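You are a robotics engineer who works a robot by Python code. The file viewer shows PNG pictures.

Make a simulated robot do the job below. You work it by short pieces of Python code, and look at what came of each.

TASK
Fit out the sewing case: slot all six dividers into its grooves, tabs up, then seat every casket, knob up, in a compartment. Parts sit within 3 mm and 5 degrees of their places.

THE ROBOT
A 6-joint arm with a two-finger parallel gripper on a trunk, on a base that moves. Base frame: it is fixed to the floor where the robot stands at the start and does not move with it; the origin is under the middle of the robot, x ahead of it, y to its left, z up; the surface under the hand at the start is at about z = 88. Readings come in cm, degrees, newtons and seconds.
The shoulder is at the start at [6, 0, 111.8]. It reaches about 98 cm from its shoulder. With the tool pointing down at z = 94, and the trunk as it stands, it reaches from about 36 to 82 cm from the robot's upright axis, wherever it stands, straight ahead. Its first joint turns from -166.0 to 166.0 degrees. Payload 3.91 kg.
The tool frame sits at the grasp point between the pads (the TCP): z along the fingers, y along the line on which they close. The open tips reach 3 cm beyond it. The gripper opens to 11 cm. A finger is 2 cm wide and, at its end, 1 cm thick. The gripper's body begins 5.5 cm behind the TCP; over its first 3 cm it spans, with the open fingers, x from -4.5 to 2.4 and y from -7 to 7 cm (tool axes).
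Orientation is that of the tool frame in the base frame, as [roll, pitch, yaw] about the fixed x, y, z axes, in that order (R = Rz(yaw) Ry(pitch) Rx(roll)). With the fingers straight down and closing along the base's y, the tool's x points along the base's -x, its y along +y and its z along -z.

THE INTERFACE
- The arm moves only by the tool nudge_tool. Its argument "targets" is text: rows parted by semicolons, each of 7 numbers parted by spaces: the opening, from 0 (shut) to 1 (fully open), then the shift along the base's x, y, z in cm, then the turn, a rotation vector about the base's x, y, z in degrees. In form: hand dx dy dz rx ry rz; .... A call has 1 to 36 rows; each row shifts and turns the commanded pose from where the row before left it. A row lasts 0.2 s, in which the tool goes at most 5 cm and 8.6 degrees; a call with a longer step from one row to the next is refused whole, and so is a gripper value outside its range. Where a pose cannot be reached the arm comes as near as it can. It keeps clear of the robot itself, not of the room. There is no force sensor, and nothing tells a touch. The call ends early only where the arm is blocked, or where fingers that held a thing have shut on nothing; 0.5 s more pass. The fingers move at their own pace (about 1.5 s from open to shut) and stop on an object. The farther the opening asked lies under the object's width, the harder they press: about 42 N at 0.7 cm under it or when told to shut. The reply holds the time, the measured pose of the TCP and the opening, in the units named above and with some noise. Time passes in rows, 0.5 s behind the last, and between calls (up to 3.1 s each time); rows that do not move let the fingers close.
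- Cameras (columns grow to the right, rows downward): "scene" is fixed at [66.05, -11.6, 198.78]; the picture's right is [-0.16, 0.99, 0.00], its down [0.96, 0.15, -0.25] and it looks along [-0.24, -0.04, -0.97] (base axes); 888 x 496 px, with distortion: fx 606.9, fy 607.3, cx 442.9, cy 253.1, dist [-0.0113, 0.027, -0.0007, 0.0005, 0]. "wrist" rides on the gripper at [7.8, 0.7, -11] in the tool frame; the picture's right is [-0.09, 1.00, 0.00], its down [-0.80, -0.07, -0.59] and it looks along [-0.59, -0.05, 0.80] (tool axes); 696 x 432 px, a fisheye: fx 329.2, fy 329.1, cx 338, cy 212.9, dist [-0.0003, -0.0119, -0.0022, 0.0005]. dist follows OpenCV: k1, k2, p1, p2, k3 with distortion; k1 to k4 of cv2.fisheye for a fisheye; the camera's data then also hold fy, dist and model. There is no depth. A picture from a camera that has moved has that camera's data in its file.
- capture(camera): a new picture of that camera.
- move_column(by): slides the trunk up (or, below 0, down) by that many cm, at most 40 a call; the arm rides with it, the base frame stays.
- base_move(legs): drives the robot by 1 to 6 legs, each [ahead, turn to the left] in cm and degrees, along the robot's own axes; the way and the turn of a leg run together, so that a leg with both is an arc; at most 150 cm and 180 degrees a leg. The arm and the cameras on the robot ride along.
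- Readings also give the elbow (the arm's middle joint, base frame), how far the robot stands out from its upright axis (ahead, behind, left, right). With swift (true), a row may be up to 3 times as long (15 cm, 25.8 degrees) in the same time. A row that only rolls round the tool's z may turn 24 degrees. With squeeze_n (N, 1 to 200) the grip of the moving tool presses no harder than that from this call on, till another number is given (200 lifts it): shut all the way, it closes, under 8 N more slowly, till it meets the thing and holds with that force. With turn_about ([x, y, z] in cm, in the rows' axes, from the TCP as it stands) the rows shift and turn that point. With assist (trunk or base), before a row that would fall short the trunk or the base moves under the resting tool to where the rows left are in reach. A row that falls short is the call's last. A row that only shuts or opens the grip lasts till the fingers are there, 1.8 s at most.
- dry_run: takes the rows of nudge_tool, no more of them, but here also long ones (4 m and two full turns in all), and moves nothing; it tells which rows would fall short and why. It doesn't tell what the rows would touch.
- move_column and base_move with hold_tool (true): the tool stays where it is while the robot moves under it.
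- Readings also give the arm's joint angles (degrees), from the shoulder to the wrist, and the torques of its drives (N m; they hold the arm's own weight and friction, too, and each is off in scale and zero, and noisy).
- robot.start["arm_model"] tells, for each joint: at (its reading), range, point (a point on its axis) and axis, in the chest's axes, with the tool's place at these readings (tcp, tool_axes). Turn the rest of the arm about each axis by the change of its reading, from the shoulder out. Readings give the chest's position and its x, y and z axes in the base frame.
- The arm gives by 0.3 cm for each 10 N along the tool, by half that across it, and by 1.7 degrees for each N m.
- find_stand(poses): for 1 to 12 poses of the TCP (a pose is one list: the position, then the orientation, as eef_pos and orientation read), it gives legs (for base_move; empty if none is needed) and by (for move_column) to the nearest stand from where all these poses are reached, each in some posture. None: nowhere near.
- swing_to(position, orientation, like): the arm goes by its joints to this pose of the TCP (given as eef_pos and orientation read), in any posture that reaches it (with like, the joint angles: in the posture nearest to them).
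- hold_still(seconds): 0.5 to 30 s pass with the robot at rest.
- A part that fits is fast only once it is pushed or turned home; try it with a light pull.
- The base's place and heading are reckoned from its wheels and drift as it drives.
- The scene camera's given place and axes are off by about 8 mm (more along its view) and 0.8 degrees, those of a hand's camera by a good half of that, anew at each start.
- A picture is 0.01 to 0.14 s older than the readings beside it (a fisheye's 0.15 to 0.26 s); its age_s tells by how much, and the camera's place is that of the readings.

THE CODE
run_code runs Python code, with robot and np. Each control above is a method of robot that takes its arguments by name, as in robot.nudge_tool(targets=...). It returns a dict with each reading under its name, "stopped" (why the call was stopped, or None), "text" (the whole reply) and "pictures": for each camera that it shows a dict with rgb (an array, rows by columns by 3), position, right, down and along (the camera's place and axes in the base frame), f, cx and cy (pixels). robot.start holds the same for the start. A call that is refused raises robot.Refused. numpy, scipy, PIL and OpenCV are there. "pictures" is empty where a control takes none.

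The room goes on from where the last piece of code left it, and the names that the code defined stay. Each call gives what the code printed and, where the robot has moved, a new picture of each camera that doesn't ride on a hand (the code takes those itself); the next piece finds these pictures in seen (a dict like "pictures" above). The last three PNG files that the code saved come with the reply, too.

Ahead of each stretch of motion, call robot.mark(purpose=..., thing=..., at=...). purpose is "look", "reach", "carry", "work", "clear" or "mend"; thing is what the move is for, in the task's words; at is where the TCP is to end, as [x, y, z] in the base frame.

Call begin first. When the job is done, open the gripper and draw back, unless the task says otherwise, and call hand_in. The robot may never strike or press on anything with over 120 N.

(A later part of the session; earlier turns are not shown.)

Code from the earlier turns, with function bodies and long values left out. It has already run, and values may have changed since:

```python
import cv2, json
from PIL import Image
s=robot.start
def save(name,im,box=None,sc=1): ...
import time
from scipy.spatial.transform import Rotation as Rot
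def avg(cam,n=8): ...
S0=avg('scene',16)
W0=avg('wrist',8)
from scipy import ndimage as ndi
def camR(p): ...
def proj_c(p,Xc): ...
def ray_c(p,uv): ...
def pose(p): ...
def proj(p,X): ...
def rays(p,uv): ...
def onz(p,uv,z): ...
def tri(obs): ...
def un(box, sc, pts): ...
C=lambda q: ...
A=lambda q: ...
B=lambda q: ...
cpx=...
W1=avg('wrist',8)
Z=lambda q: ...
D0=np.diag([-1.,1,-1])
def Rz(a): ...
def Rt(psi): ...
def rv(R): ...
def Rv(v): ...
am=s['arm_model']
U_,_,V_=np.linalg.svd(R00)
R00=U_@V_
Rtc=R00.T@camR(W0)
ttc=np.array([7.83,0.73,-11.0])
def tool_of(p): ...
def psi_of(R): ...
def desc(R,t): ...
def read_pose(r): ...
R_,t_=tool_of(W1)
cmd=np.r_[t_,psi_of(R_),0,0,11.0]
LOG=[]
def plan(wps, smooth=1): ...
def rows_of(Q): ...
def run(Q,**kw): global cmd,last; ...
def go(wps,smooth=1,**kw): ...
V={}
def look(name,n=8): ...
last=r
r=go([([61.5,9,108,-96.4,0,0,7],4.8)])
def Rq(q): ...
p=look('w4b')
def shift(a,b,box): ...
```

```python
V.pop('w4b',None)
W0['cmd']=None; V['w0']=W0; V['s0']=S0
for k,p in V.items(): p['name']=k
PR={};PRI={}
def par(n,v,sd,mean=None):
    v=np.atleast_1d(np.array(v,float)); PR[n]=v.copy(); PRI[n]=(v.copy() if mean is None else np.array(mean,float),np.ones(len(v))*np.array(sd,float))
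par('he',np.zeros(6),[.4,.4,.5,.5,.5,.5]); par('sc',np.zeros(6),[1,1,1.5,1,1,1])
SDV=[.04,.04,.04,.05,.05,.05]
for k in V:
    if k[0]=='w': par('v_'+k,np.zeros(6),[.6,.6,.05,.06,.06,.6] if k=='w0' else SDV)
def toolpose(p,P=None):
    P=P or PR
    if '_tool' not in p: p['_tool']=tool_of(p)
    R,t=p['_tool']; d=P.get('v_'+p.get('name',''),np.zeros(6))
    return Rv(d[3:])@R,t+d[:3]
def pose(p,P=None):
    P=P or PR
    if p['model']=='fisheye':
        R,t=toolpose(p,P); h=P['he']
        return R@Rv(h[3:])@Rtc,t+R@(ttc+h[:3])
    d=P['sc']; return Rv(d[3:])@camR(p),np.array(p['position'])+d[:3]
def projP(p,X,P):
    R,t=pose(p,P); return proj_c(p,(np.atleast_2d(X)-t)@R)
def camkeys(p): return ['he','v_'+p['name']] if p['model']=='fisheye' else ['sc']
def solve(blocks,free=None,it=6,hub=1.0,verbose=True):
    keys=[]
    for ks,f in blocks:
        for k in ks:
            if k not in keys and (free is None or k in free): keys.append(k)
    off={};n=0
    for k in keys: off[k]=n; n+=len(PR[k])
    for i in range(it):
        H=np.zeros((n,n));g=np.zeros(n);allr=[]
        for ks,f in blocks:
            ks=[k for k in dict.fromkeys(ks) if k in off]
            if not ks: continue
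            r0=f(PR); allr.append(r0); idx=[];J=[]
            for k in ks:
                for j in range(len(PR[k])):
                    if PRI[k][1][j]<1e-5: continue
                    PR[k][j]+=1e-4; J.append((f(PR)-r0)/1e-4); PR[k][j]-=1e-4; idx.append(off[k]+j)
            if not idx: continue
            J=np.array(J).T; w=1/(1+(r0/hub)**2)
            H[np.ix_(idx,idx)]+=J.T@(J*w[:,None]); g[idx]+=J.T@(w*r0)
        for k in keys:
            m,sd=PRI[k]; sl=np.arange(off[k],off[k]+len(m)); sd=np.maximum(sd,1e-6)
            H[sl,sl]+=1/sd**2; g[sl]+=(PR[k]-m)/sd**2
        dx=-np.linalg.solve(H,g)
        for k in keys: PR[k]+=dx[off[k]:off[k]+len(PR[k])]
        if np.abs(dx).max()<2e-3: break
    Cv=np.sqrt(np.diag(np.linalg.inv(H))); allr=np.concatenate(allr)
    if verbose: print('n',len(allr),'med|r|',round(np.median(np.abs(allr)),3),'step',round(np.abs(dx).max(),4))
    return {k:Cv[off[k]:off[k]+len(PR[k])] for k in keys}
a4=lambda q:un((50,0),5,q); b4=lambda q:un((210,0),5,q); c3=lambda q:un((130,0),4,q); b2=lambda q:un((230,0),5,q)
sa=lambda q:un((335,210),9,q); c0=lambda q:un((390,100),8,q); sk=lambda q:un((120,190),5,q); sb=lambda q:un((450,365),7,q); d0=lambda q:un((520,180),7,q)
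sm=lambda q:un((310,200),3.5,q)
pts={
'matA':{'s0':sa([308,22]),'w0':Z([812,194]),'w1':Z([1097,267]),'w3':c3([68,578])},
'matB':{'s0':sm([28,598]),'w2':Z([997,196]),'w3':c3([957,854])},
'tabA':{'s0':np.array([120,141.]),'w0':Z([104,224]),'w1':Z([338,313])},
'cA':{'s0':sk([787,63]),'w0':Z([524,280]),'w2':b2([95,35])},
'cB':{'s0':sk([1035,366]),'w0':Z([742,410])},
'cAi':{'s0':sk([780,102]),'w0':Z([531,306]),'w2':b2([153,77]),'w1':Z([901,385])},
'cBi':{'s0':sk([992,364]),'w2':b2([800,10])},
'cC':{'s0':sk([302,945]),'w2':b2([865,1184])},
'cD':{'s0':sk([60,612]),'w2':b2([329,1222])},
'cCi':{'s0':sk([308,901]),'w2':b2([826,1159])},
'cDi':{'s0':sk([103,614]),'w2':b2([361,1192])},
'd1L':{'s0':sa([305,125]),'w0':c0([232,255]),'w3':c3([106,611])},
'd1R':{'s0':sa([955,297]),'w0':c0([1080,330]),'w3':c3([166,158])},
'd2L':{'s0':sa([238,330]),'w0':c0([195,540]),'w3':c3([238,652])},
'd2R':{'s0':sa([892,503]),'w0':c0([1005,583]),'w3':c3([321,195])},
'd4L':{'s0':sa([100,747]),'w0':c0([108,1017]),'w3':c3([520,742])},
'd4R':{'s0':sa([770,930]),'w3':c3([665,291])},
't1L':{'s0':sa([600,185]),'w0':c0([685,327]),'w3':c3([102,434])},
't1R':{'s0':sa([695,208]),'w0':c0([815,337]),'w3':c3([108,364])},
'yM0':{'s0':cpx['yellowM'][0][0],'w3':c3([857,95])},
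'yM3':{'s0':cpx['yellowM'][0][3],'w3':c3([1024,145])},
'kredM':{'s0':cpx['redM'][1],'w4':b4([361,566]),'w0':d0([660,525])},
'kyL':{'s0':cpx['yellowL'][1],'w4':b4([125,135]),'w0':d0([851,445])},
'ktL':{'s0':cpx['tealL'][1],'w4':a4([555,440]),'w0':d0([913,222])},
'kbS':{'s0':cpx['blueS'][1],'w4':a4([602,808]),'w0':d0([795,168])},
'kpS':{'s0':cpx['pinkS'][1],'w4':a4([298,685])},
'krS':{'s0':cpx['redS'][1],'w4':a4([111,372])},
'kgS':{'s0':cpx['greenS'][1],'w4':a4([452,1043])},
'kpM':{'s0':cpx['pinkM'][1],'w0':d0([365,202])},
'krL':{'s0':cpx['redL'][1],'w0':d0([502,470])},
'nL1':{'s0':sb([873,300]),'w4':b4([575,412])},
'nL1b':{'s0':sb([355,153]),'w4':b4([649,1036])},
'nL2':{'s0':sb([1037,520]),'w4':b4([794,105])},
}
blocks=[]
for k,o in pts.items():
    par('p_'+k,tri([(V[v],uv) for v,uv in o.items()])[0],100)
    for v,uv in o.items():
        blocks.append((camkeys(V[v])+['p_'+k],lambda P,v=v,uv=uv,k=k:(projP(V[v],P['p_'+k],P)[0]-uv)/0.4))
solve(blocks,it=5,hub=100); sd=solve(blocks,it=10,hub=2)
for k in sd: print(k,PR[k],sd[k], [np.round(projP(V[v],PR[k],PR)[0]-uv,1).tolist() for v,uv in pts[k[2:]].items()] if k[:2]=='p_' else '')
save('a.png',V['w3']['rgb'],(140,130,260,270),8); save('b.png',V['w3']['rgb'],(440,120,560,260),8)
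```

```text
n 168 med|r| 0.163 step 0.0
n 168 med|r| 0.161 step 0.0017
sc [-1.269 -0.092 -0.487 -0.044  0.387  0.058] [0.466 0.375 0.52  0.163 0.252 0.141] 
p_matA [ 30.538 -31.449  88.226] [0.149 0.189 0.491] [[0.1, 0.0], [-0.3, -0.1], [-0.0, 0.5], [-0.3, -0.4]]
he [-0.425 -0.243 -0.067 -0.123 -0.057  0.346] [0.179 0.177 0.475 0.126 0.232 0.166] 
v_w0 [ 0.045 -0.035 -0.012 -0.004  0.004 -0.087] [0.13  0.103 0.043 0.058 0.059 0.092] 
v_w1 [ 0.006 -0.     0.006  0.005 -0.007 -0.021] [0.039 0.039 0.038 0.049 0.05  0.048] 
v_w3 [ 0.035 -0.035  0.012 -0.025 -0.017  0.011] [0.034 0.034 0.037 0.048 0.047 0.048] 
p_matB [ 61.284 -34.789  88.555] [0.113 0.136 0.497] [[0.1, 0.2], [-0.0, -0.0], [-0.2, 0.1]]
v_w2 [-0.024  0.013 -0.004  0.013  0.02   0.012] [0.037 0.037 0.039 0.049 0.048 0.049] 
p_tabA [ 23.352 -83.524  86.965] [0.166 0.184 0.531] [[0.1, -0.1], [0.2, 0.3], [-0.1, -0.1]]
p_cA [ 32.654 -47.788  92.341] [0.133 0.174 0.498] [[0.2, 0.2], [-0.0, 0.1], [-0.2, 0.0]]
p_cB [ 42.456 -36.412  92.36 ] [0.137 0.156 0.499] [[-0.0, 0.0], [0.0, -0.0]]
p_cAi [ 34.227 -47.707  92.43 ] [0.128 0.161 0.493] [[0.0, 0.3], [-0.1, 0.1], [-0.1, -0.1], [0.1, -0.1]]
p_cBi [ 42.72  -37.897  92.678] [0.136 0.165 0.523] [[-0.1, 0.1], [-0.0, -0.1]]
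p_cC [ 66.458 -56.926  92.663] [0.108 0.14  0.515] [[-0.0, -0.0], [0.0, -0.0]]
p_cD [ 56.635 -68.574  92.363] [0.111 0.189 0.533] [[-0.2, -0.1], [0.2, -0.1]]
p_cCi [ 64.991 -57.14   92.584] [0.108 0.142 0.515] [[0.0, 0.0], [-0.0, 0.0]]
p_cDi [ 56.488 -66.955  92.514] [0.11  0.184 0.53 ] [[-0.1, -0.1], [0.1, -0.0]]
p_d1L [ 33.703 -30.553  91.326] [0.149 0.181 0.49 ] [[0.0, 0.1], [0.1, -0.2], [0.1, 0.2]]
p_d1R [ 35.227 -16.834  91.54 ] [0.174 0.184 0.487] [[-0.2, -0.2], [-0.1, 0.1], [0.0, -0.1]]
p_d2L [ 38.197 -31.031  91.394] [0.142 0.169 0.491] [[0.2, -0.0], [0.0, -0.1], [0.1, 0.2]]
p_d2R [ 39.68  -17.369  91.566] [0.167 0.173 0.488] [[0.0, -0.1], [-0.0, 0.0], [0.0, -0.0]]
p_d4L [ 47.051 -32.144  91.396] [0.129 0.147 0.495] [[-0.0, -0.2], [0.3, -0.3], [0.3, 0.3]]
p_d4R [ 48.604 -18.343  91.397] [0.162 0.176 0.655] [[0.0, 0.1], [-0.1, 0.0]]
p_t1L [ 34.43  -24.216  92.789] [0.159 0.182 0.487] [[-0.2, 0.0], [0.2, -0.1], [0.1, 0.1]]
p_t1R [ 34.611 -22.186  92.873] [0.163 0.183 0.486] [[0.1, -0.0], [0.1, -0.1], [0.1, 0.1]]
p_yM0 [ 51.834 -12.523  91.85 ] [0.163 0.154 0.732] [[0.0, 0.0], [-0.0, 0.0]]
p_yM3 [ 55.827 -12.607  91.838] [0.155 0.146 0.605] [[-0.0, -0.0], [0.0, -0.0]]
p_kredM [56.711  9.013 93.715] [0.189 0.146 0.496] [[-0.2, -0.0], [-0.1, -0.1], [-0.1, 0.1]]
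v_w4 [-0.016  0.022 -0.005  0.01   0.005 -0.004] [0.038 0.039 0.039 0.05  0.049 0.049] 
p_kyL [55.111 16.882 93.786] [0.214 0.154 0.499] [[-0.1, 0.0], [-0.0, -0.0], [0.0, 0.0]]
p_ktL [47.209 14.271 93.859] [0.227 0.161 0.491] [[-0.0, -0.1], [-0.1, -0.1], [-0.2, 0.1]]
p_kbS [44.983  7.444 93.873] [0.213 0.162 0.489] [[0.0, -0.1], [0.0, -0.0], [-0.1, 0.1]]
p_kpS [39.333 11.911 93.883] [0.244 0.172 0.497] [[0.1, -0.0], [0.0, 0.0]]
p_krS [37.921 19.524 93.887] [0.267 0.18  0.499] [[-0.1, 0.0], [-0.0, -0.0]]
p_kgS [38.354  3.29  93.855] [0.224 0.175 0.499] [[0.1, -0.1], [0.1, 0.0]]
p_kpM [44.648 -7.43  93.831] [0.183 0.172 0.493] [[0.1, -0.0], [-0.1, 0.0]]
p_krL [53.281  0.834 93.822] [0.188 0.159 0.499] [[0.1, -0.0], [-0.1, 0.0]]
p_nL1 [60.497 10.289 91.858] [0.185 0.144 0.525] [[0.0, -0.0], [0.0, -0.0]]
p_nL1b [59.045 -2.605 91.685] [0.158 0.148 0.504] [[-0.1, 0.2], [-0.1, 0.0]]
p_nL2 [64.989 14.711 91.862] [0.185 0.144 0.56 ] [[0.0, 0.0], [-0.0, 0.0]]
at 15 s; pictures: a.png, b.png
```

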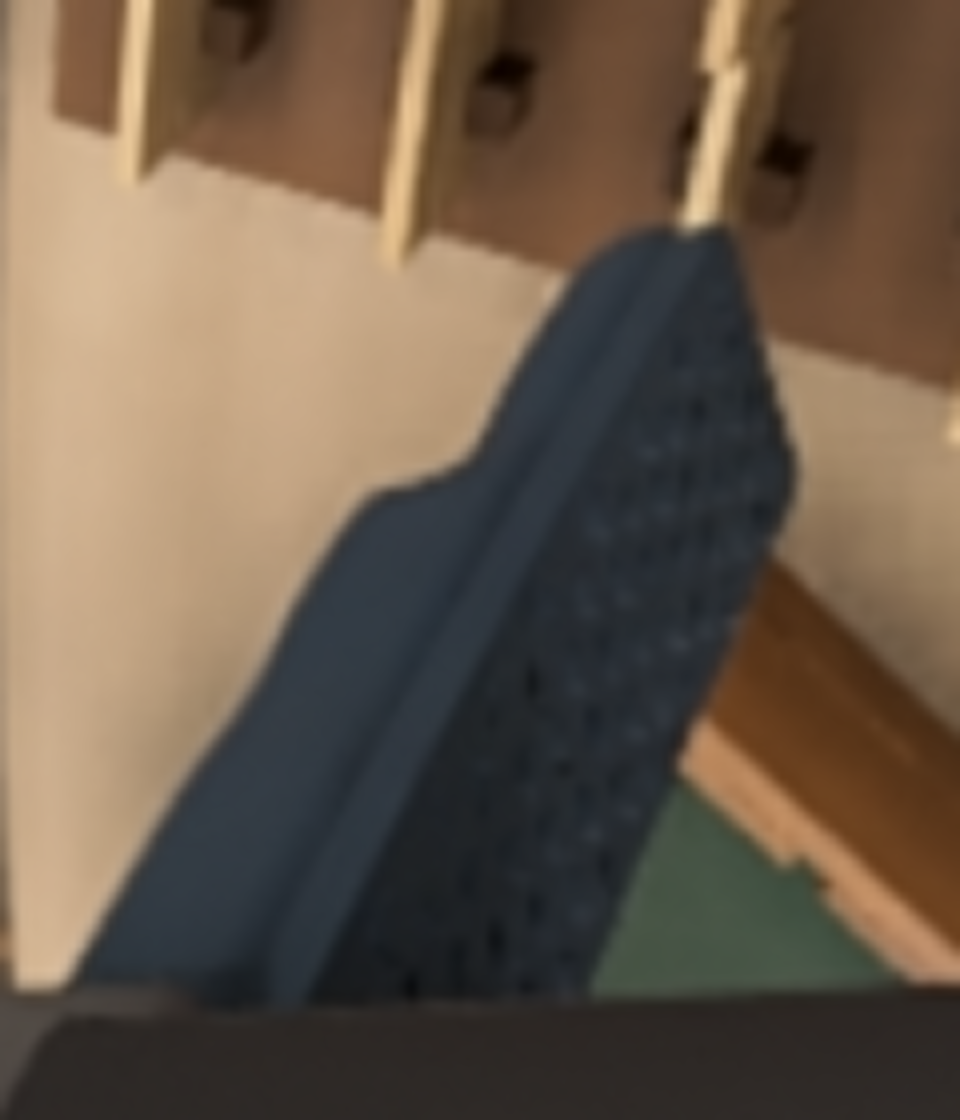

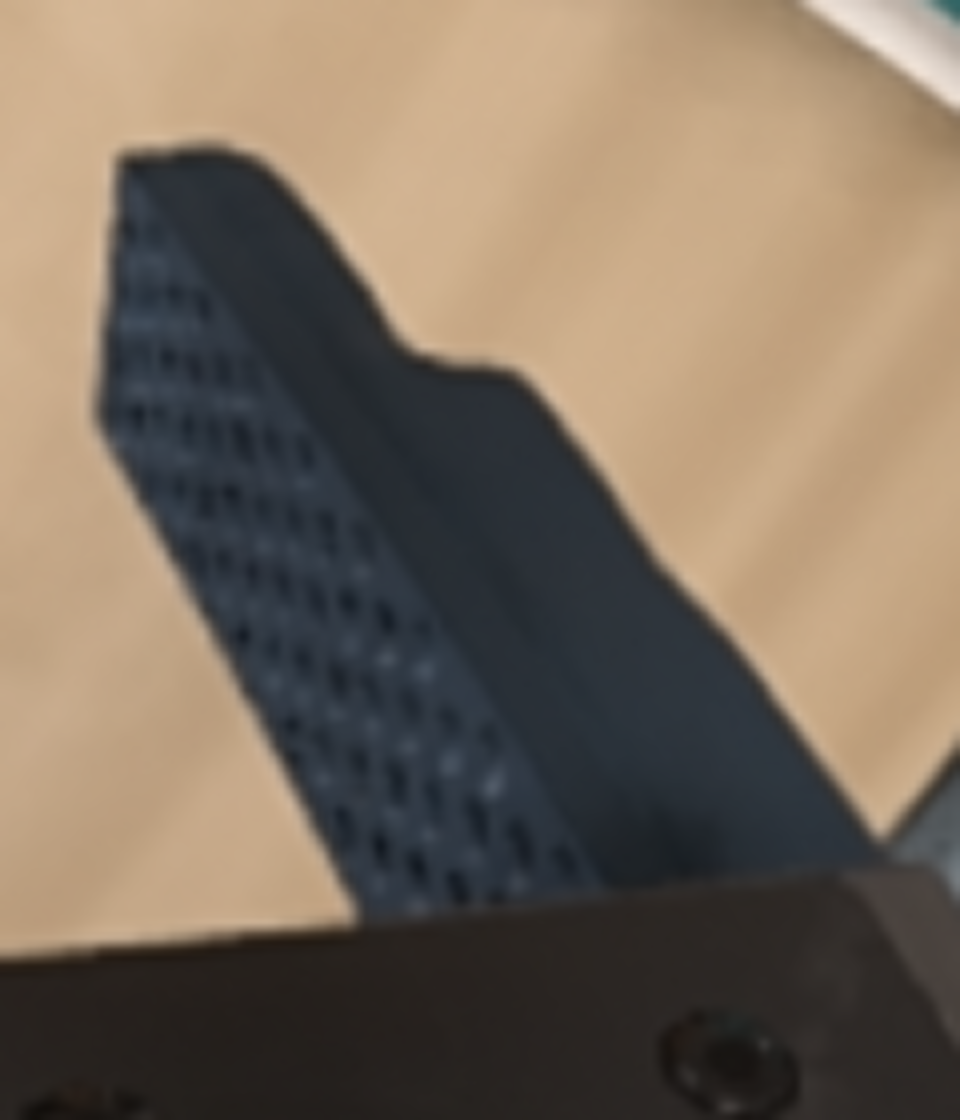

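```python
def projT(X,P=None):
    h=(P or PR)['he']; return proj_c(W0,(np.atleast_2d(X)-(ttc+h[:3]))@(Rv(h[3:])@Rtc))
def rayT(uv):
    h=PR['he']; return ttc+h[:3],ray_c(W0,uv)@(Rv(h[3:])@Rtc).T
fl=lambda q:un((140,130),8,q); fr=lambda q:un((440,120),8,q)
fobs=[(1,-10.99,fl([722,226])),(-1,-10.99,fl([803,478])),(1,10.99,fr([121,152])),(-1,10.99,fr([96,416])),
      (1,-6.95,b4([298,769])),(-1,-6.95,b4([334,935])),(1,6.95,b4([1023,706])),(-1,6.95,b4([1020,876]))]
for sx,w,uv in fobs:
    t,d=rayT(uv); d=d[0]; print(sx,w,t+d*(w/2-t[1])/d[1])
par('fing',[1,3.0,0,0],[.1,.04,.02,.05])
fblock=(['he','fing'],lambda P:np.concatenate([(projT([sx*P['fing'][0],np.sign(w)*(abs(w)+P['fing'][2]+(P['fing'][3] if abs(w)<8 else 0))/2,P['fing'][1]],P)[0]-uv)/0.4 for sx,w,uv in fobs]))
solve(blocks+[fblock],it=5,hub=100); sd=solve(blocks+[fblock],it=10,hub=2)
for k in sd: print(k,PR[k],sd[k], [np.round(projP(V[v],PR[k],PR)[0]-uv,1).tolist() for v,uv in pts[k[2:]].items()] if k[:2]=='p_' else '')
print(fblock[1](PR)*.4)
```

```text
1 -10.99 [ 0.852 -5.495  3.13 ]
-1 -10.99 [-1.111 -5.495  3.267]
1 10.99 [0.995 5.495 2.85 ]
-1 10.99 [-0.845  5.495  2.882]
1 -6.95 [ 0.766 -3.475  3.265]
-1 -6.95 [-1.141 -3.475  3.226]
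1 6.95 [1.008 3.475 2.777]
-1 6.95 [-0.799  3.475  2.722]
n 184 med|r| 0.173 step 0.0
n 184 med|r| 0.178 step 0.0006
sc [-1.347 -0.079 -0.38  -0.031  0.365  0.056] [0.458 0.299 0.172 0.146 0.25  0.071] 
p_matA [ 30.474 -31.424  88.209] [0.068 0.082 0.106] [[0.1, 0.1], [-0.3, -0.0], [-0.0, 0.4], [-0.3, -0.3]]
he [-0.395 -0.321 -0.107 -0.192 -0.     0.365] [0.053 0.029 0.059 0.099 0.188 0.064] 
v_w0 [ 0.027  0.02  -0.014 -0.013  0.007 -0.066] [0.063 0.062 0.042 0.057 0.059 0.084] 
v_w1 [-0.005  0.01   0.001  0.009  0.002 -0.012] [0.038 0.037 0.038 0.048 0.049 0.048] 
v_w3 [ 0.043 -0.04   0.016 -0.03  -0.02   0.017] [0.033 0.034 0.036 0.048 0.047 0.048] 
p_matB [ 61.244 -34.771  88.554] [0.064 0.088 0.129] [[0.1, 0.2], [-0.0, -0.0], [-0.1, 0.1]]
v_w2 [-0.019  0.009 -0.006  0.01   0.018  0.015] [0.035 0.034 0.039 0.048 0.047 0.048] 
p_tabA [ 23.272 -83.563  86.914] [0.108 0.149 0.2  ] [[0.1, -0.1], [0.1, 0.3], [-0.1, -0.1]]
p_cA [ 32.582 -47.783  92.335] [0.068 0.073 0.137] [[0.2, 0.2], [-0.0, 0.1], [-0.1, 0.0]]
p_cB [ 42.397 -36.399  92.346] [0.078 0.072 0.14 ] [[-0.0, 0.0], [0.0, -0.0]]
p_cAi [ 34.16  -47.708  92.422] [0.065 0.061 0.114] [[-0.0, 0.3], [-0.2, 0.1], [-0.1, -0.0], [0.2, -0.2]]
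p_cBi [ 42.66  -37.884  92.666] [0.06  0.077 0.209] [[-0.1, 0.1], [-0.0, -0.1]]
p_cC [ 66.421 -56.943  92.636] [0.096 0.104 0.182] [[-0.0, -0.0], [0.0, -0.0]]
p_cD [ 56.586 -68.611  92.311] [0.092 0.15  0.221] [[-0.2, -0.1], [0.2, -0.1]]
p_cCi [ 64.952 -57.157  92.557] [0.095 0.104 0.183] [[0.0, 0.0], [-0.0, 0.0]]
p_cDi [ 56.438 -66.988  92.466] [0.091 0.143 0.217] [[-0.1, -0.0], [0.1, -0.0]]
p_d1L [ 33.638 -30.53   91.311] [0.065 0.077 0.106] [[0.0, 0.1], [0.2, -0.2], [0.1, 0.2]]
p_d1R [ 35.165 -16.798  91.544] [0.067 0.076 0.098] [[-0.2, -0.2], [-0.1, 0.1], [0.0, -0.1]]
p_d2L [ 38.135 -31.01   91.38 ] [0.063 0.074 0.109] [[0.2, 0.0], [0.0, -0.1], [0.1, 0.2]]
p_d2R [ 39.62  -17.336  91.569] [0.063 0.072 0.104] [[-0.0, -0.1], [-0.0, 0.0], [0.1, -0.0]]
p_d4L [ 46.994 -32.127  91.381] [0.06  0.07  0.124] [[-0.0, -0.2], [0.3, -0.3], [0.3, 0.3]]
p_d4R [ 48.552 -18.311  91.41 ] [0.068 0.111 0.442] [[0.0, 0.1], [-0.0, 0.0]]
p_t1L [ 34.367 -24.187  92.785] [0.064 0.075 0.095] [[-0.2, 0.0], [0.2, -0.2], [0.1, 0.1]]
p_t1R [ 34.549 -22.156  92.873] [0.064 0.074 0.093] [[0.1, -0.0], [0.1, -0.1], [0.1, 0.1]]
p_yM0 [ 51.784 -12.489  91.855] [0.052 0.075 0.534] [[-0.0, -0.0], [0.0, -0.0]]
p_yM3 [ 55.782 -12.574  91.848] [0.061 0.073 0.35 ] [[-0.1, -0.0], [0.0, -0.0]]
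p_kredM [56.665  9.07  93.734] [0.057 0.062 0.127] [[-0.1, -0.0], [-0.1, -0.1], [-0.0, 0.1]]
v_w4 [-0.016  0.021 -0.001  0.009  0.006 -0.004] [0.037 0.038 0.039 0.05  0.049 0.049] 
p_kyL [55.067 16.943 93.813] [0.065 0.068 0.139] [[-0.1, 0.0], [-0.0, -0.0], [0.0, 0.0]]
p_ktL [47.164 14.334 93.88 ] [0.078 0.07  0.112] [[-0.0, -0.1], [-0.1, -0.1], [-0.3, 0.1]]
p_kbS [44.936  7.506 93.886] [0.076 0.073 0.102] [[0.1, -0.1], [0.0, -0.0], [-0.1, 0.1]]
p_kpS [39.27  11.973 93.872] [0.109 0.076 0.138] [[0.1, -0.0], [0.0, 0.0]]
p_krS [37.857 19.593 93.879] [0.123 0.083 0.146] [[-0.1, 0.0], [-0.0, -0.0]]
p_kgS [38.287  3.345 93.835] [0.099 0.081 0.135] [[0.1, -0.1], [0.1, 0.0]]
p_kpM [44.595 -7.388 93.843] [0.074 0.088 0.125] [[0.1, -0.0], [-0.1, 0.0]]
p_krL [53.234  0.882 93.835] [0.076 0.088 0.143] [[0.1, -0.0], [-0.1, 0.0]]
p_nL1 [60.455 10.346 91.878] [0.055 0.07  0.209] [[0.0, -0.0], [0.0, -0.0]]
p_nL1b [58.998 -2.558 91.689] [0.056 0.086 0.15 ] [[-0.0, 0.2], [-0.1, 0.0]]
p_nL2 [64.951 14.769 91.89 ] [0.058 0.066 0.282] [[0.0, 0.0], [-0.0, 0.0]]
fing [ 0.937  3.    -0.    -0.002] [0.009 0.04  0.02  0.023] 
[ 0.414  0.096 -0.582  0.284 -0.119  0.225  0.072  0.681 -0.077 -0.32   0.041 -0.698  0.123 -0.137 -0.097 -0.12 ]
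at 15 s; pictures: none, as the robot has not moved
```

```python
par('zt',[88.3,92.45,88.6],[.5,.5,.5])            # mat top, case top, case floor
par('cdim',[14.8,6.48,1.1,.4,.55],[.3,.3,.2,.1,.1])  # inner half L, half W, wall, groove depth, groove width
par('gu',[-11.0,-3.97,1.08,9.07],.3); par('gv',[-2.27,1.18],.3)
par('dv',[15.1,6.85,.4,3.25,1.5,.55],[.3,.2,.1,.3,.3,.15]) # half long, half short, thick, height, tab h, notch w
par('tab',[-1.45,1.3,-.55,1.0],.3)
par('cl',[3.45,6.45,4.35,7.45,5.4],.3); par('cw',[3.9,2.95,4.9],.3); par('ck',[3.5,2.05,.65],[.4,.4,.1])
par('mat',[15.5,31.0],1); par('bias',[0,0],.3)
ASG={'purpleL':(3,0),'greenS':(1,1),'pinkM':(2,0),'tealM':(4,0),'blueS':(0,1),'yellowM':(1,0),'redL':(4,2),'redM':(2,1),'pinkS':(4,1),'redS':(0,0),'blueM':(2,2),'tealL':(1,2),'greenL':(3,2),'yellowL':(3,1),'purpleM':(0,2)}
SK={'case':['zt','cdim','gu','gv'],'long':['dv','tab','gu'],'short':['dv','tab','gv'],'cask':['cl','cw','ck'],'mat':['mat']}
def rect(x0,x1,y0,y1,z,sg):  # counter-clockwise: inside is on the left; sg 1: inside brighter, 0 any, 9 unused
    c=[(x0,y0,z),(x1,y0,z),(x1,y1,z),(x0,y1,z)]; return [(*c[i],*c[(i+1)%4],sg) for i in range(4)]
def verts(x0,x1,y0,y1,z0,z1,sg): return [(x,y,z0,x,y,z1,sg) for x in(x0,x1) for y in (y0,y1)]
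def shape(o,P):
    k=o['kind'];E=[];Bx=[]
    if k=='mat':
        a,b=P['mat']; E=rect(-a,a,-b,b,0,0)
    elif k=='case':
        a,b,w,gd,gw=P['cdim']; zf=P['zt'][2]-P['zt'][1]; zb=zf-.6; g=gw/2
        E=rect(-a-w,a+w,-b-w,b+w,0,0)+rect(-a-w,a+w,-b-w,b+w,zb,9)
        us=np.r_[-a,np.c_[P['gu']-g,P['gu']+g].ravel(),a]; vs=np.r_[-b,np.c_[P['gv']-g,P['gv']+g].ravel(),b]
        pl=[]
        def side(c,f):
            for i in range(len(c)-1):
                d=gd if i%2 else 0; pl.append(f(c[i],d)); pl.append(f(c[i+1],d))
            pl.pop()
        side(us,lambda c,d:(c,b+d)); side(vs[::-1],lambda c,d:(a+d,c)); side(us[::-1],lambda c,d:(c,-b-d)); side(vs,lambda c,d:(-a-d,c))
        E+=[(*pl[i],0,*pl[(i+1)%len(pl)],0,1) for i in range(len(pl))]
        E+=rect(-a,a,-b,b,zf,0)
        for sg in(-1,1):
            Bx+=[(-a-w,a+w,*sorted([sg*(b+gd),sg*(b+w)]),zb,0),(*sorted([sg*(a+gd),sg*(a+w)]),-b-w,b+w,zb,0)]
            Bx+=[(us[i]-(gd if i==0 else 0),us[i+1]+(gd if i==8 else 0),*sorted([sg*b,sg*(b+gd)]),zb,0) for i in range(0,10,2)]
            Bx+=[(*sorted([sg*a,sg*(a+gd)]),vs[i],vs[i+1],zb,0) for i in range(0,6,2)]
    elif k in('long','short'):
        hl,hs,t,h,th,nw=P['dv']; t=t/2; L=hl if k=='long' else hs
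        tc,tw=P['tab'][:2] if k=='long' else P['tab'][2:]
        gs=P['gu'] if k=='long' else P['gv']
        cs=np.r_[-L,np.c_[gs-nw/2,gs+nw/2].ravel(),L]
        tops=np.r_[cs[:5],tc-tw,tc+tw,cs[5:]] if k=='long' else np.r_[-L,tc-tw,tc+tw,L]
        for i in range(0,len(tops),2): E+=rect(tops[i],tops[i+1],-t,t,h,1)
        E+=rect(tc-tw,tc+tw,-t,t,h+th,1)+verts(tc-tw,tc+tw,-t,t,h,h+th,0)+verts(-L,L,-t,t,0,h,0)+rect(-L,L,-t,t,0,0)
        z0,z1=(h/2,h) if k=='long' else (0,h/2)
        Bx=[(cs[i],cs[i+1],-t,t,z0,z1) for i in range(0,len(cs),2)]+[(-L,L,-t,t,h-z1,h-z0),(tc-tw,tc+tw,-t,t,h,h+th)]
    elif k=='cask':
        i,j=o['cell']; a=P['cl'][i]/2; b=P['cw'][j]/2; h,kh,kr=P['ck']
        E=rect(-a,a,-b,b,h,2)+rect(-a,a,-b,b,0,0)+verts(-a,a,-b,b,0,h,0)
        an=np.arange(13)*np.pi/6; k2=kr/np.cos(np.pi/12); c=np.c_[k2*np.cos(an),k2*np.sin(an),np.full(13,h+kh)]
        E+=[(*c[i],*c[i+1],1) for i in range(12)]
        Bx=[(-a,a,-b,b,0,h)]+[(-kr*np.cos(x),kr*np.cos(x),-kr*np.sin(x),kr*np.sin(x),h,h+kh) for x in(.3,.785,1.27)]
    return np.array(E,float),np.array(Bx,float).reshape(-1,6)
OB={}
def addob(n,kind,x,y,yaw,cell=None,on='mat',sd=None,z=0):
    OB[n]=dict(kind=kind,cell=cell,on=on,name=n)
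    if sd is None: sd=[1,1,0,1.0 if kind in('long','short') else 0,0,5]
    par('o_'+n,[x,y,z,0,0,yaw],sd)
def obpose(o,P=None,p=None):
    P=P or PR; q=P['o_'+o['name']]; R=Rot.from_euler('xyz',q[3:],degrees=True).as_matrix(); t=q[:3].copy()
    if o['on']=='tool':
        Rw,tw=toolpose(p if p['model']=='fisheye' else V[p['twin']],P); Rh=Rw@D0; return Rh@R,tw+Rh@t
    t[2]+=P['zt'][{'mat':0,'top':1,'floor':2}[o['on']]]; return R,t
def hitbox(c,X,R,t,Bx,eps=.02):
    if len(Bx)==0: return np.zeros(len(X),bool)
    o=(c-t)@R; d=(X-c)@R; d=np.where(np.abs(d)<1e-9,1e-9,d)
    lo=(Bx[None,:,0::2]+eps-o)/d[:,None]; hi=(Bx[None,:,1::2]-eps-o)/d[:,None]
    t0=np.minimum(lo,hi).max(2); t1=np.maximum(lo,hi).min(2)
    return ((t0<t1)&(t0<1)&(t1>0)).any(1)
BODY=np.zeros((432,696),np.uint8); cv2.fillPoly(BODY,[np.array([[85,432],[85,370],[112,295],[138,248],[350,242],[558,222],[588,275],[622,350],[622,432]])],1)
yy,xx=np.mgrid[:432,:696]; BODY[np.hypot(xx-338,yy-213)>345]=1
def hitcaps(c,X,a,b,rad):
    pts_=a+(b-a)*np.linspace(0,1,25)[:,None]; d=X-c; d/=np.linalg.norm(d,axis=1)[:,None]; w=pts_-c
    return ((w**2).sum(1)[None]-(d@w.T)**2<rad**2).any(1)
def visible(p,X):
    c=pose(p)[1]; uv=proj(p,X); H,W=p['rgb'].shape[:2]
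    ok=(uv[:,0]>3)&(uv[:,0]<W-4)&(uv[:,1]>2.5)&(uv[:,1]<H-4)
    for n in p['obs']+p.get('occ',[]):
        R,t=obpose(OB[n],PR,p); ok&=~hitbox(c,X,R,t,shape(OB[n],PR)[1])
    w=p if p['model']=='fisheye' else V.get(p.get('twin'))
    if w is not None:
        g=(w['read']['width'] if 'read' in w else 11)/2; R,t=toolpose(w)
        Bx=[]
        for sg in(-1,1): Bx+=[(-1.15,1.15,*sorted([sg*(g-.1),sg*(g+1.25)]),0,3.15),(-1.35,1.35,*sorted([sg*(g-.1),sg*(g+2)]),-6,.8)]
        if w is p:
            ui=np.clip(np.round(uv).astype(int),0,[W-1,H-1]); ok&=BODY[ui[:,1],ui[:,0]]==0
        else:
            Bx+=[(-5,3,-7.5,7.5,-14,-5),(0,11,-2.5,3.5,-15,-9)]
            el=np.array(w['read']['elbow']); wr=t-R[:,2]*20.5
            ok&=~(hitcaps(c,X,el,wr,6.5)|hitcaps(c,X,np.array([2.4,-17,112]),el,8)|hitcaps(c,X,wr,t-R[:,2]*12,5.5))
        ok&=~hitbox(c,X,R,t,np.array(Bx))
    return ok
def measure(p,rng=2.0,only=None,thr=5,sep=2.6):
    if '_co' not in p: p['_co']=[ndi.spline_filter(p['rgb'][...,c].astype(float)) for c in range(3)]
    allS=[]
    for n in p['obs']+p.get('occ',[]):
        E,_=shape(OB[n],PR); R,t=obpose(OB[n],PR,p); A_=E[:,:3]@R.T+t; B_=E[:,3:6]@R.T+t
        L=np.linalg.norm(proj(p,A_)-proj(p,B_),axis=1); ei=[];tt=[]
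        for i,l in enumerate(L):
            if l<1.6 or l>900: continue
            m=int((l-3)//2.5)+1 if l>3 else 1
            ei+=[i]*m; tt+=list(.5+(np.arange(m)-(m-1)/2)*2.5/l)
        if not ei: continue
        ei=np.array(ei);tt=np.array(tt); X=A_[ei]+(B_-A_)[ei]*tt[:,None]
        ok=visible(p,X); ei,tt,X=ei[ok],tt[ok],X[ok]
        if not len(X): continue
        uv=proj(p,X); tg=proj(p,X+(B_-A_)[ei]*1e-3)-uv; tg/=np.linalg.norm(tg,axis=1)[:,None]
        allS.append(dict(n=n,ei=ei,tt=tt,uv=uv,tg=tg,nr=np.c_[tg[:,1],-tg[:,0]],sg=E[ei,6],L=L[ei]))
    M=p.setdefault('meas',{})
    if not allS: return
    UV=np.concatenate([a['uv'] for a in allS]); TG=np.concatenate([a['tg'] for a in allS]); SG=np.concatenate([a['sg'] for a in allS]); ID=np.concatenate([a['ei']+1000*i for i,a in enumerate(allS)])
    ss=np.arange(-rng-.5,rng+.51,.125)
    for ia,a in enumerate(allS):
        n=a['n']
        if n not in p['obs'] or (only and n not in only): continue
        d=UV[None]-a['uv'][:,None]; dn=(d*a['nr'][:,None]).sum(2); dt=np.abs((d*a['tg'][:,None]).sum(2)); co=a['tg']@TG.T
        near=(dt<1.4)&(np.abs(dn)<sep)&(np.abs(dn)>.25)&(np.abs(co)>.9)&(ID[None]!=(a['ei']+1000*ia)[:,None])
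        clash=np.where(a['sg']==1,(near&(SG[None]==1)&(co>0)).any(1),near.any(1))
        wt=np.where(near.any(1),.5,1.)
        hw=np.clip((a['L']-2)/3,0,.8)
        Pq=a['uv'][:,None,None]+a['nr'][:,None,None]*ss[None,:,None,None]+(a['tg']*hw[:,None])[:,None,None]*np.array([-1,0,1])[None,None,:,None]
        I=np.stack([ndi.map_coordinates(c,[Pq[...,1],Pq[...,0]],prefilter=False,mode='nearest').mean(2) for c in p['_co']],-1)
        G=I[:,8:]-I[:,:-8]; s2=ss[4:-4]; lum=G@np.array([.45,.45,.1]); mag=np.sqrt((G**2).mean(2))
        sc=np.where((a['sg']==1)[:,None],lum,mag)
        j=sc.argmax(1); ii=np.arange(len(j)); pk=sc[ii,j]; good=(j>0)&(j<len(s2)-1)&(pk>thr)&~clash&(a['sg']!=9)
        j=np.clip(j,1,len(s2)-2); y0,y1,y2=sc[ii,j-1],sc[ii,j],sc[ii,j+1]
        off=s2[j]+.125*np.clip(.5*(y0-y2)/(y0-2*y1+y2-1e-9),-1,1)
        wt=wt*np.clip(pk/20,.3,1)*np.clip(np.sqrt(25/a['L']),0,1)
        if good.sum(): M[n]=dict(ei=a['ei'][good],tt=a['tt'][good],uv=(a['uv']+a['nr']*off[:,None])[good],nr=a['nr'][good],pol=(lum[ii,j]/(mag[ii,j]+1e-6))[good],wt=wt[good])
        else: M.pop(n,None)
def eres(p,n,P):
    m=p['meas'][n]; E,_=shape(OB[n],P); R,t=obpose(OB[n],P,p); E=E[m['ei']]
    X=(E[:,:3]+(E[:,3:6]-E[:,:3])*m['tt'][:,None])@R.T+t
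    return ((projP(p,X,P)-m['uv'])*m['nr']).sum(1)-P['bias'][int(p['model']=='fisheye')]*m['pol']
def eblocks(views,only=None):
    bl=[]
    for v in views:
        p=V[v]
        for n,m in p.get('meas',{}).items():
            if (only and n not in only) or n not in p['obs']: continue
            ks=camkeys(p)+['o_'+n,'zt','bias']+SK[OB[n]['kind']]+(['v_'+p['twin']] if OB[n]['on']=='tool' and 'twin' in p else [])
            bl.append((ks,lambda P,p=p,n=n,m=m:eres(p,n,P)*m['wt']/.3))
    return bl
def overlay(p,name,box=None,sc=2,model=True,ret=False,gam=1):
    H,W=p['rgb'].shape[:2]; box=box or (0,0,W,H)
    im=cv2.resize(255*(np.clip(p['rgb'][box[1]:box[3],box[0]:box[2]],0,255)/255)**gam,None,fx=sc,fy=sc,interpolation=cv2.INTER_CUBIC); im=np.clip(im,0,255).astype(np.uint8)
    z=lambda uv:np.round((uv-np.array(box[:2])+.5)*sc-.5).astype(int)
    if model:
      for n in p['obs']+p.get('occ',[]):
        E,_=shape(OB[n],PR); R,t=obpose(OB[n],PR,p)
        X=np.concatenate([e[:3]+(e[3:6]-e[:3])*np.linspace(0,1,int(np.linalg.norm(e[3:6]-e[:3])*sc*4)+2)[:,None] for e in E])@R.T+t
        q=z(proj(p,X[visible(p,X)]).reshape(-1,2)); q=q[(q>=0).all(1)&(q[:,0]<im.shape[1])&(q[:,1]<im.shape[0])]; im[q[:,1],q[:,0]]=(0,255,255)
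        if n in p.get('meas',{}):
            for q in z(p['meas'][n]['uv']): cv2.circle(im,tuple(int(x) for x in q),1,(255,0,0),-1)
    if ret: return im
    Image.fromarray(im).save(name)
X=onz(S0,sk([[787,63],[1035,366],[302,945],[60,612]]),92.45); addob('case','case',*X.mean(0)[:2],-40.8,on='top')
X=onz(S0,np.array([sa([308,22]),sm([28,598]),sm([1226,944])]),88.3); print(X)
par('mat',[np.linalg.norm(X[1]-X[0])/2,np.linalg.norm(X[1]-X[2])/2],1); addob('mat','mat',*((X[0]+X[2])/2)[:2],-6.3)
def ang(d): return np.degrees(np.arctan2(d[1],d[0]))
for k,(c,kn) in cpx.items():
    X=onz(S0,c,91.8); e=np.diff(np.r_[X,X[:1]],axis=0); e0=(e[0]-e[2])/2; e1=(e[1]-e[3])/2; l=PR['cl'][ASG[k][0]]
    yw=ang(e0) if abs(np.linalg.norm(e0)-l)<abs(np.linalg.norm(e1)-l) else ang(e1)
    addob(k,'cask',*X.mean(0)[:2],yw,cell=ASG[k])
for n,kind,a,b in [('L1','long',sb([1323,425]),sb([112,87])),('L2','long',sb([70,246]),sb([1292,592])),('D1','short',sa([955,297]),sa([305,125])),('D2','short',sa([238,330]),sa([892,503])),('D3','short',sa([170,537]),sa([832,715])),('D4','short',sa([770,930]),sa([100,747]))]:
    X=onz(S0,np.array([a,b]),91.55); addob(n,kind,*X.mean(0)[:2],ang(X[1]-X[0]))
CUR=list(OB)
for p in V.values(): p['obs']=list(CUR)
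t=time.time()
for rng in(2.5,1.5,1.2):
    for p in V.values(): measure(p,rng)
    sd=solve(eblocks(V)+[fblock],it=3)
print(time.time()-t)
for k in sd: print(k,PR[k],sd[k])
overlay(V['w4'],'a.png',(100,0,430,260),4); overlay(V['w2'],'b.png',(230,0,460,260),5); overlay(V['w0'],'c.png',(380,80,696,280),4.5)
```

```text
[[ 30.493 -31.435  88.3  ]
 [ 61.199 -34.858  88.3  ]
 [ 68.271  26.68   88.3  ]]
n 6736 med|r| 0.319 step 0.4332
n 7054 med|r| 0.292 step 0.0517
n 7021 med|r| 0.278 step 0.0173
6.374628067016602
he [-0.348 -0.272 -0.049  0.029 -0.225  0.283] [0.025 0.014 0.056 0.032 0.035 0.046]
v_w1 [ 0.026  0.025  0.021 -0.021 -0.064 -0.009] [0.034 0.034 0.031 0.036 0.038 0.03 ]
o_case [ 49.495 -52.527   0.      0.      0.    -40.843] [0.032 0.031 0.    0.    0.    0.048]
zt [88.604 92.592 89.624] [0.058 0.058 0.07 ]
bias [0.034 0.118] [0.013 0.012]
cdim [14.792  6.543  1.071  0.414  0.686] [0.013 0.006 0.007 0.008 0.013]
gu [-10.991  -4.003   0.997   8.997] [0.014 0.014 0.014 0.017]
gv [-2.253  1.232] [0.014 0.018]
o_mat [49.339 -2.61   0.     0.     0.    -6.498] [0.031 0.037 0.    0.    0.    0.048]
mat [15.503 30.929] [0.014 0.027]
o_purpleL [ 36.222  -7.683   0.      0.      0.    130.829] [0.03  0.034 0.    0.    0.    0.193]
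cl [3.427 6.402 4.398 7.402 5.402] [0.01  0.011 0.011 0.012 0.012]
cw [3.881 2.877 4.855] [0.009 0.007 0.009]
ck [3.49  1.649 0.61 ] [0.011 0.008 0.003]
o_greenS [38.183  3.284  0.     0.     0.    83.629] [0.034 0.039 0.    0.    0.    0.215]
o_pinkM [44.596 -7.46   0.     0.     0.    -6.49 ] [0.029 0.033 0.    0.    0.    0.261]
o_tealM [45.447 -0.049  0.     0.     0.    83.916] [0.032 0.036 0.    0.    0.    0.294]
o_blueS [44.874  7.456  0.     0.     0.    -3.91 ] [0.034 0.039 0.    0.    0.    0.335]
o_yellowM [53.796 -9.41   0.     0.     0.    89.209] [0.028 0.032 0.    0.    0.    0.21 ]
o_redL [53.172  0.827  0.     0.     0.    -6.465] [0.031 0.036 0.    0.    0.    0.222]
o_redM [56.626  9.045  0.     0.     0.    -6.659] [0.035 0.039 0.    0.    0.    0.278]
o_tealL [47.086 14.305  0.     0.     0.    83.492] [0.037 0.042 0.    0.    0.    0.168]
o_yellowL [55.009 16.93   0.     0.     0.    83.374] [0.039 0.043 0.    0.    0.    0.172]
o_L1 [ 59.914   6.287   0.     -0.242   0.    -96.518] [0.039 0.04  0.    0.318 0.    0.053]
dv [15.115  6.864  0.394  2.96   1.287  0.744] [0.029 0.011 0.004 0.012 0.014 0.017]
tab [-1.516  1.308 -0.498  1.04 ] [0.02  0.017 0.015 0.011]
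o_L2 [63.905  5.832  0.    -0.005  0.    83.468] [0.038 0.04  0.    0.278 0.    0.052]
o_D1 [ 34.376 -23.801   0.      0.125   0.    -96.464] [0.03  0.033 0.    0.236 0.    0.072]
o_D2 [ 38.826 -24.29    0.      0.245   0.     83.58 ] [0.03  0.032 0.    0.255 0.    0.079]
o_D3 [ 43.298 -24.83    0.     -0.009   0.     83.542] [0.028 0.032 0.    0.22  0.    0.085]
o_D4 [ 47.774 -25.326   0.      0.018   0.    -96.447] [0.033 0.033 0.    0.365 0.    0.088]
v_w2 [-0.081 -0.015  0.027  0.105  0.076 -0.006] [0.029 0.027 0.026 0.04  0.041 0.034]
v_w3 [ 0.09  -0.04   0.081 -0.088 -0.053  0.045] [0.026 0.026 0.025 0.041 0.041 0.033]
v_w4 [-0.033  0.036 -0.132  0.059 -0.06  -0.006] [0.034 0.034 0.025 0.038 0.038 0.031]
o_pinkS [39.179 11.953  0.     0.     0.    83.62 ] [0.038 0.042 0.    0.    0.    0.24 ]
o_redS [ 37.745  19.55    0.      0.      0.    117.089] [0.043 0.047 0.    0.    0.    0.302]
o_blueM [40.833 26.304  0.     0.     0.    83.64 ] [0.046 0.051 0.    0.    0.    0.231]
o_greenL [48.19  23.977  0.     0.     0.    83.445] [0.043 0.049 0.    0.    0.    0.22 ]
v_w0 [ 0.002  0.082 -0.011 -0.147 -0.037 -0.039] [0.033 0.034 0.026 0.035 0.041 0.032]
o_purpleM [55.955 25.096  0.     0.     0.    83.417] [0.046 0.05  0.    0.    0.    0.453]
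sc [-1.222  0.215 -0.559 -0.239  0.466  0.049] [0.13  0.094 0.096 0.046 0.069 0.042]
fing [ 0.937  3.009 -0.004 -0.009] [0.011 0.04  0.019 0.024]
at 15 s; pictures: a.png, b.png, c.png
```

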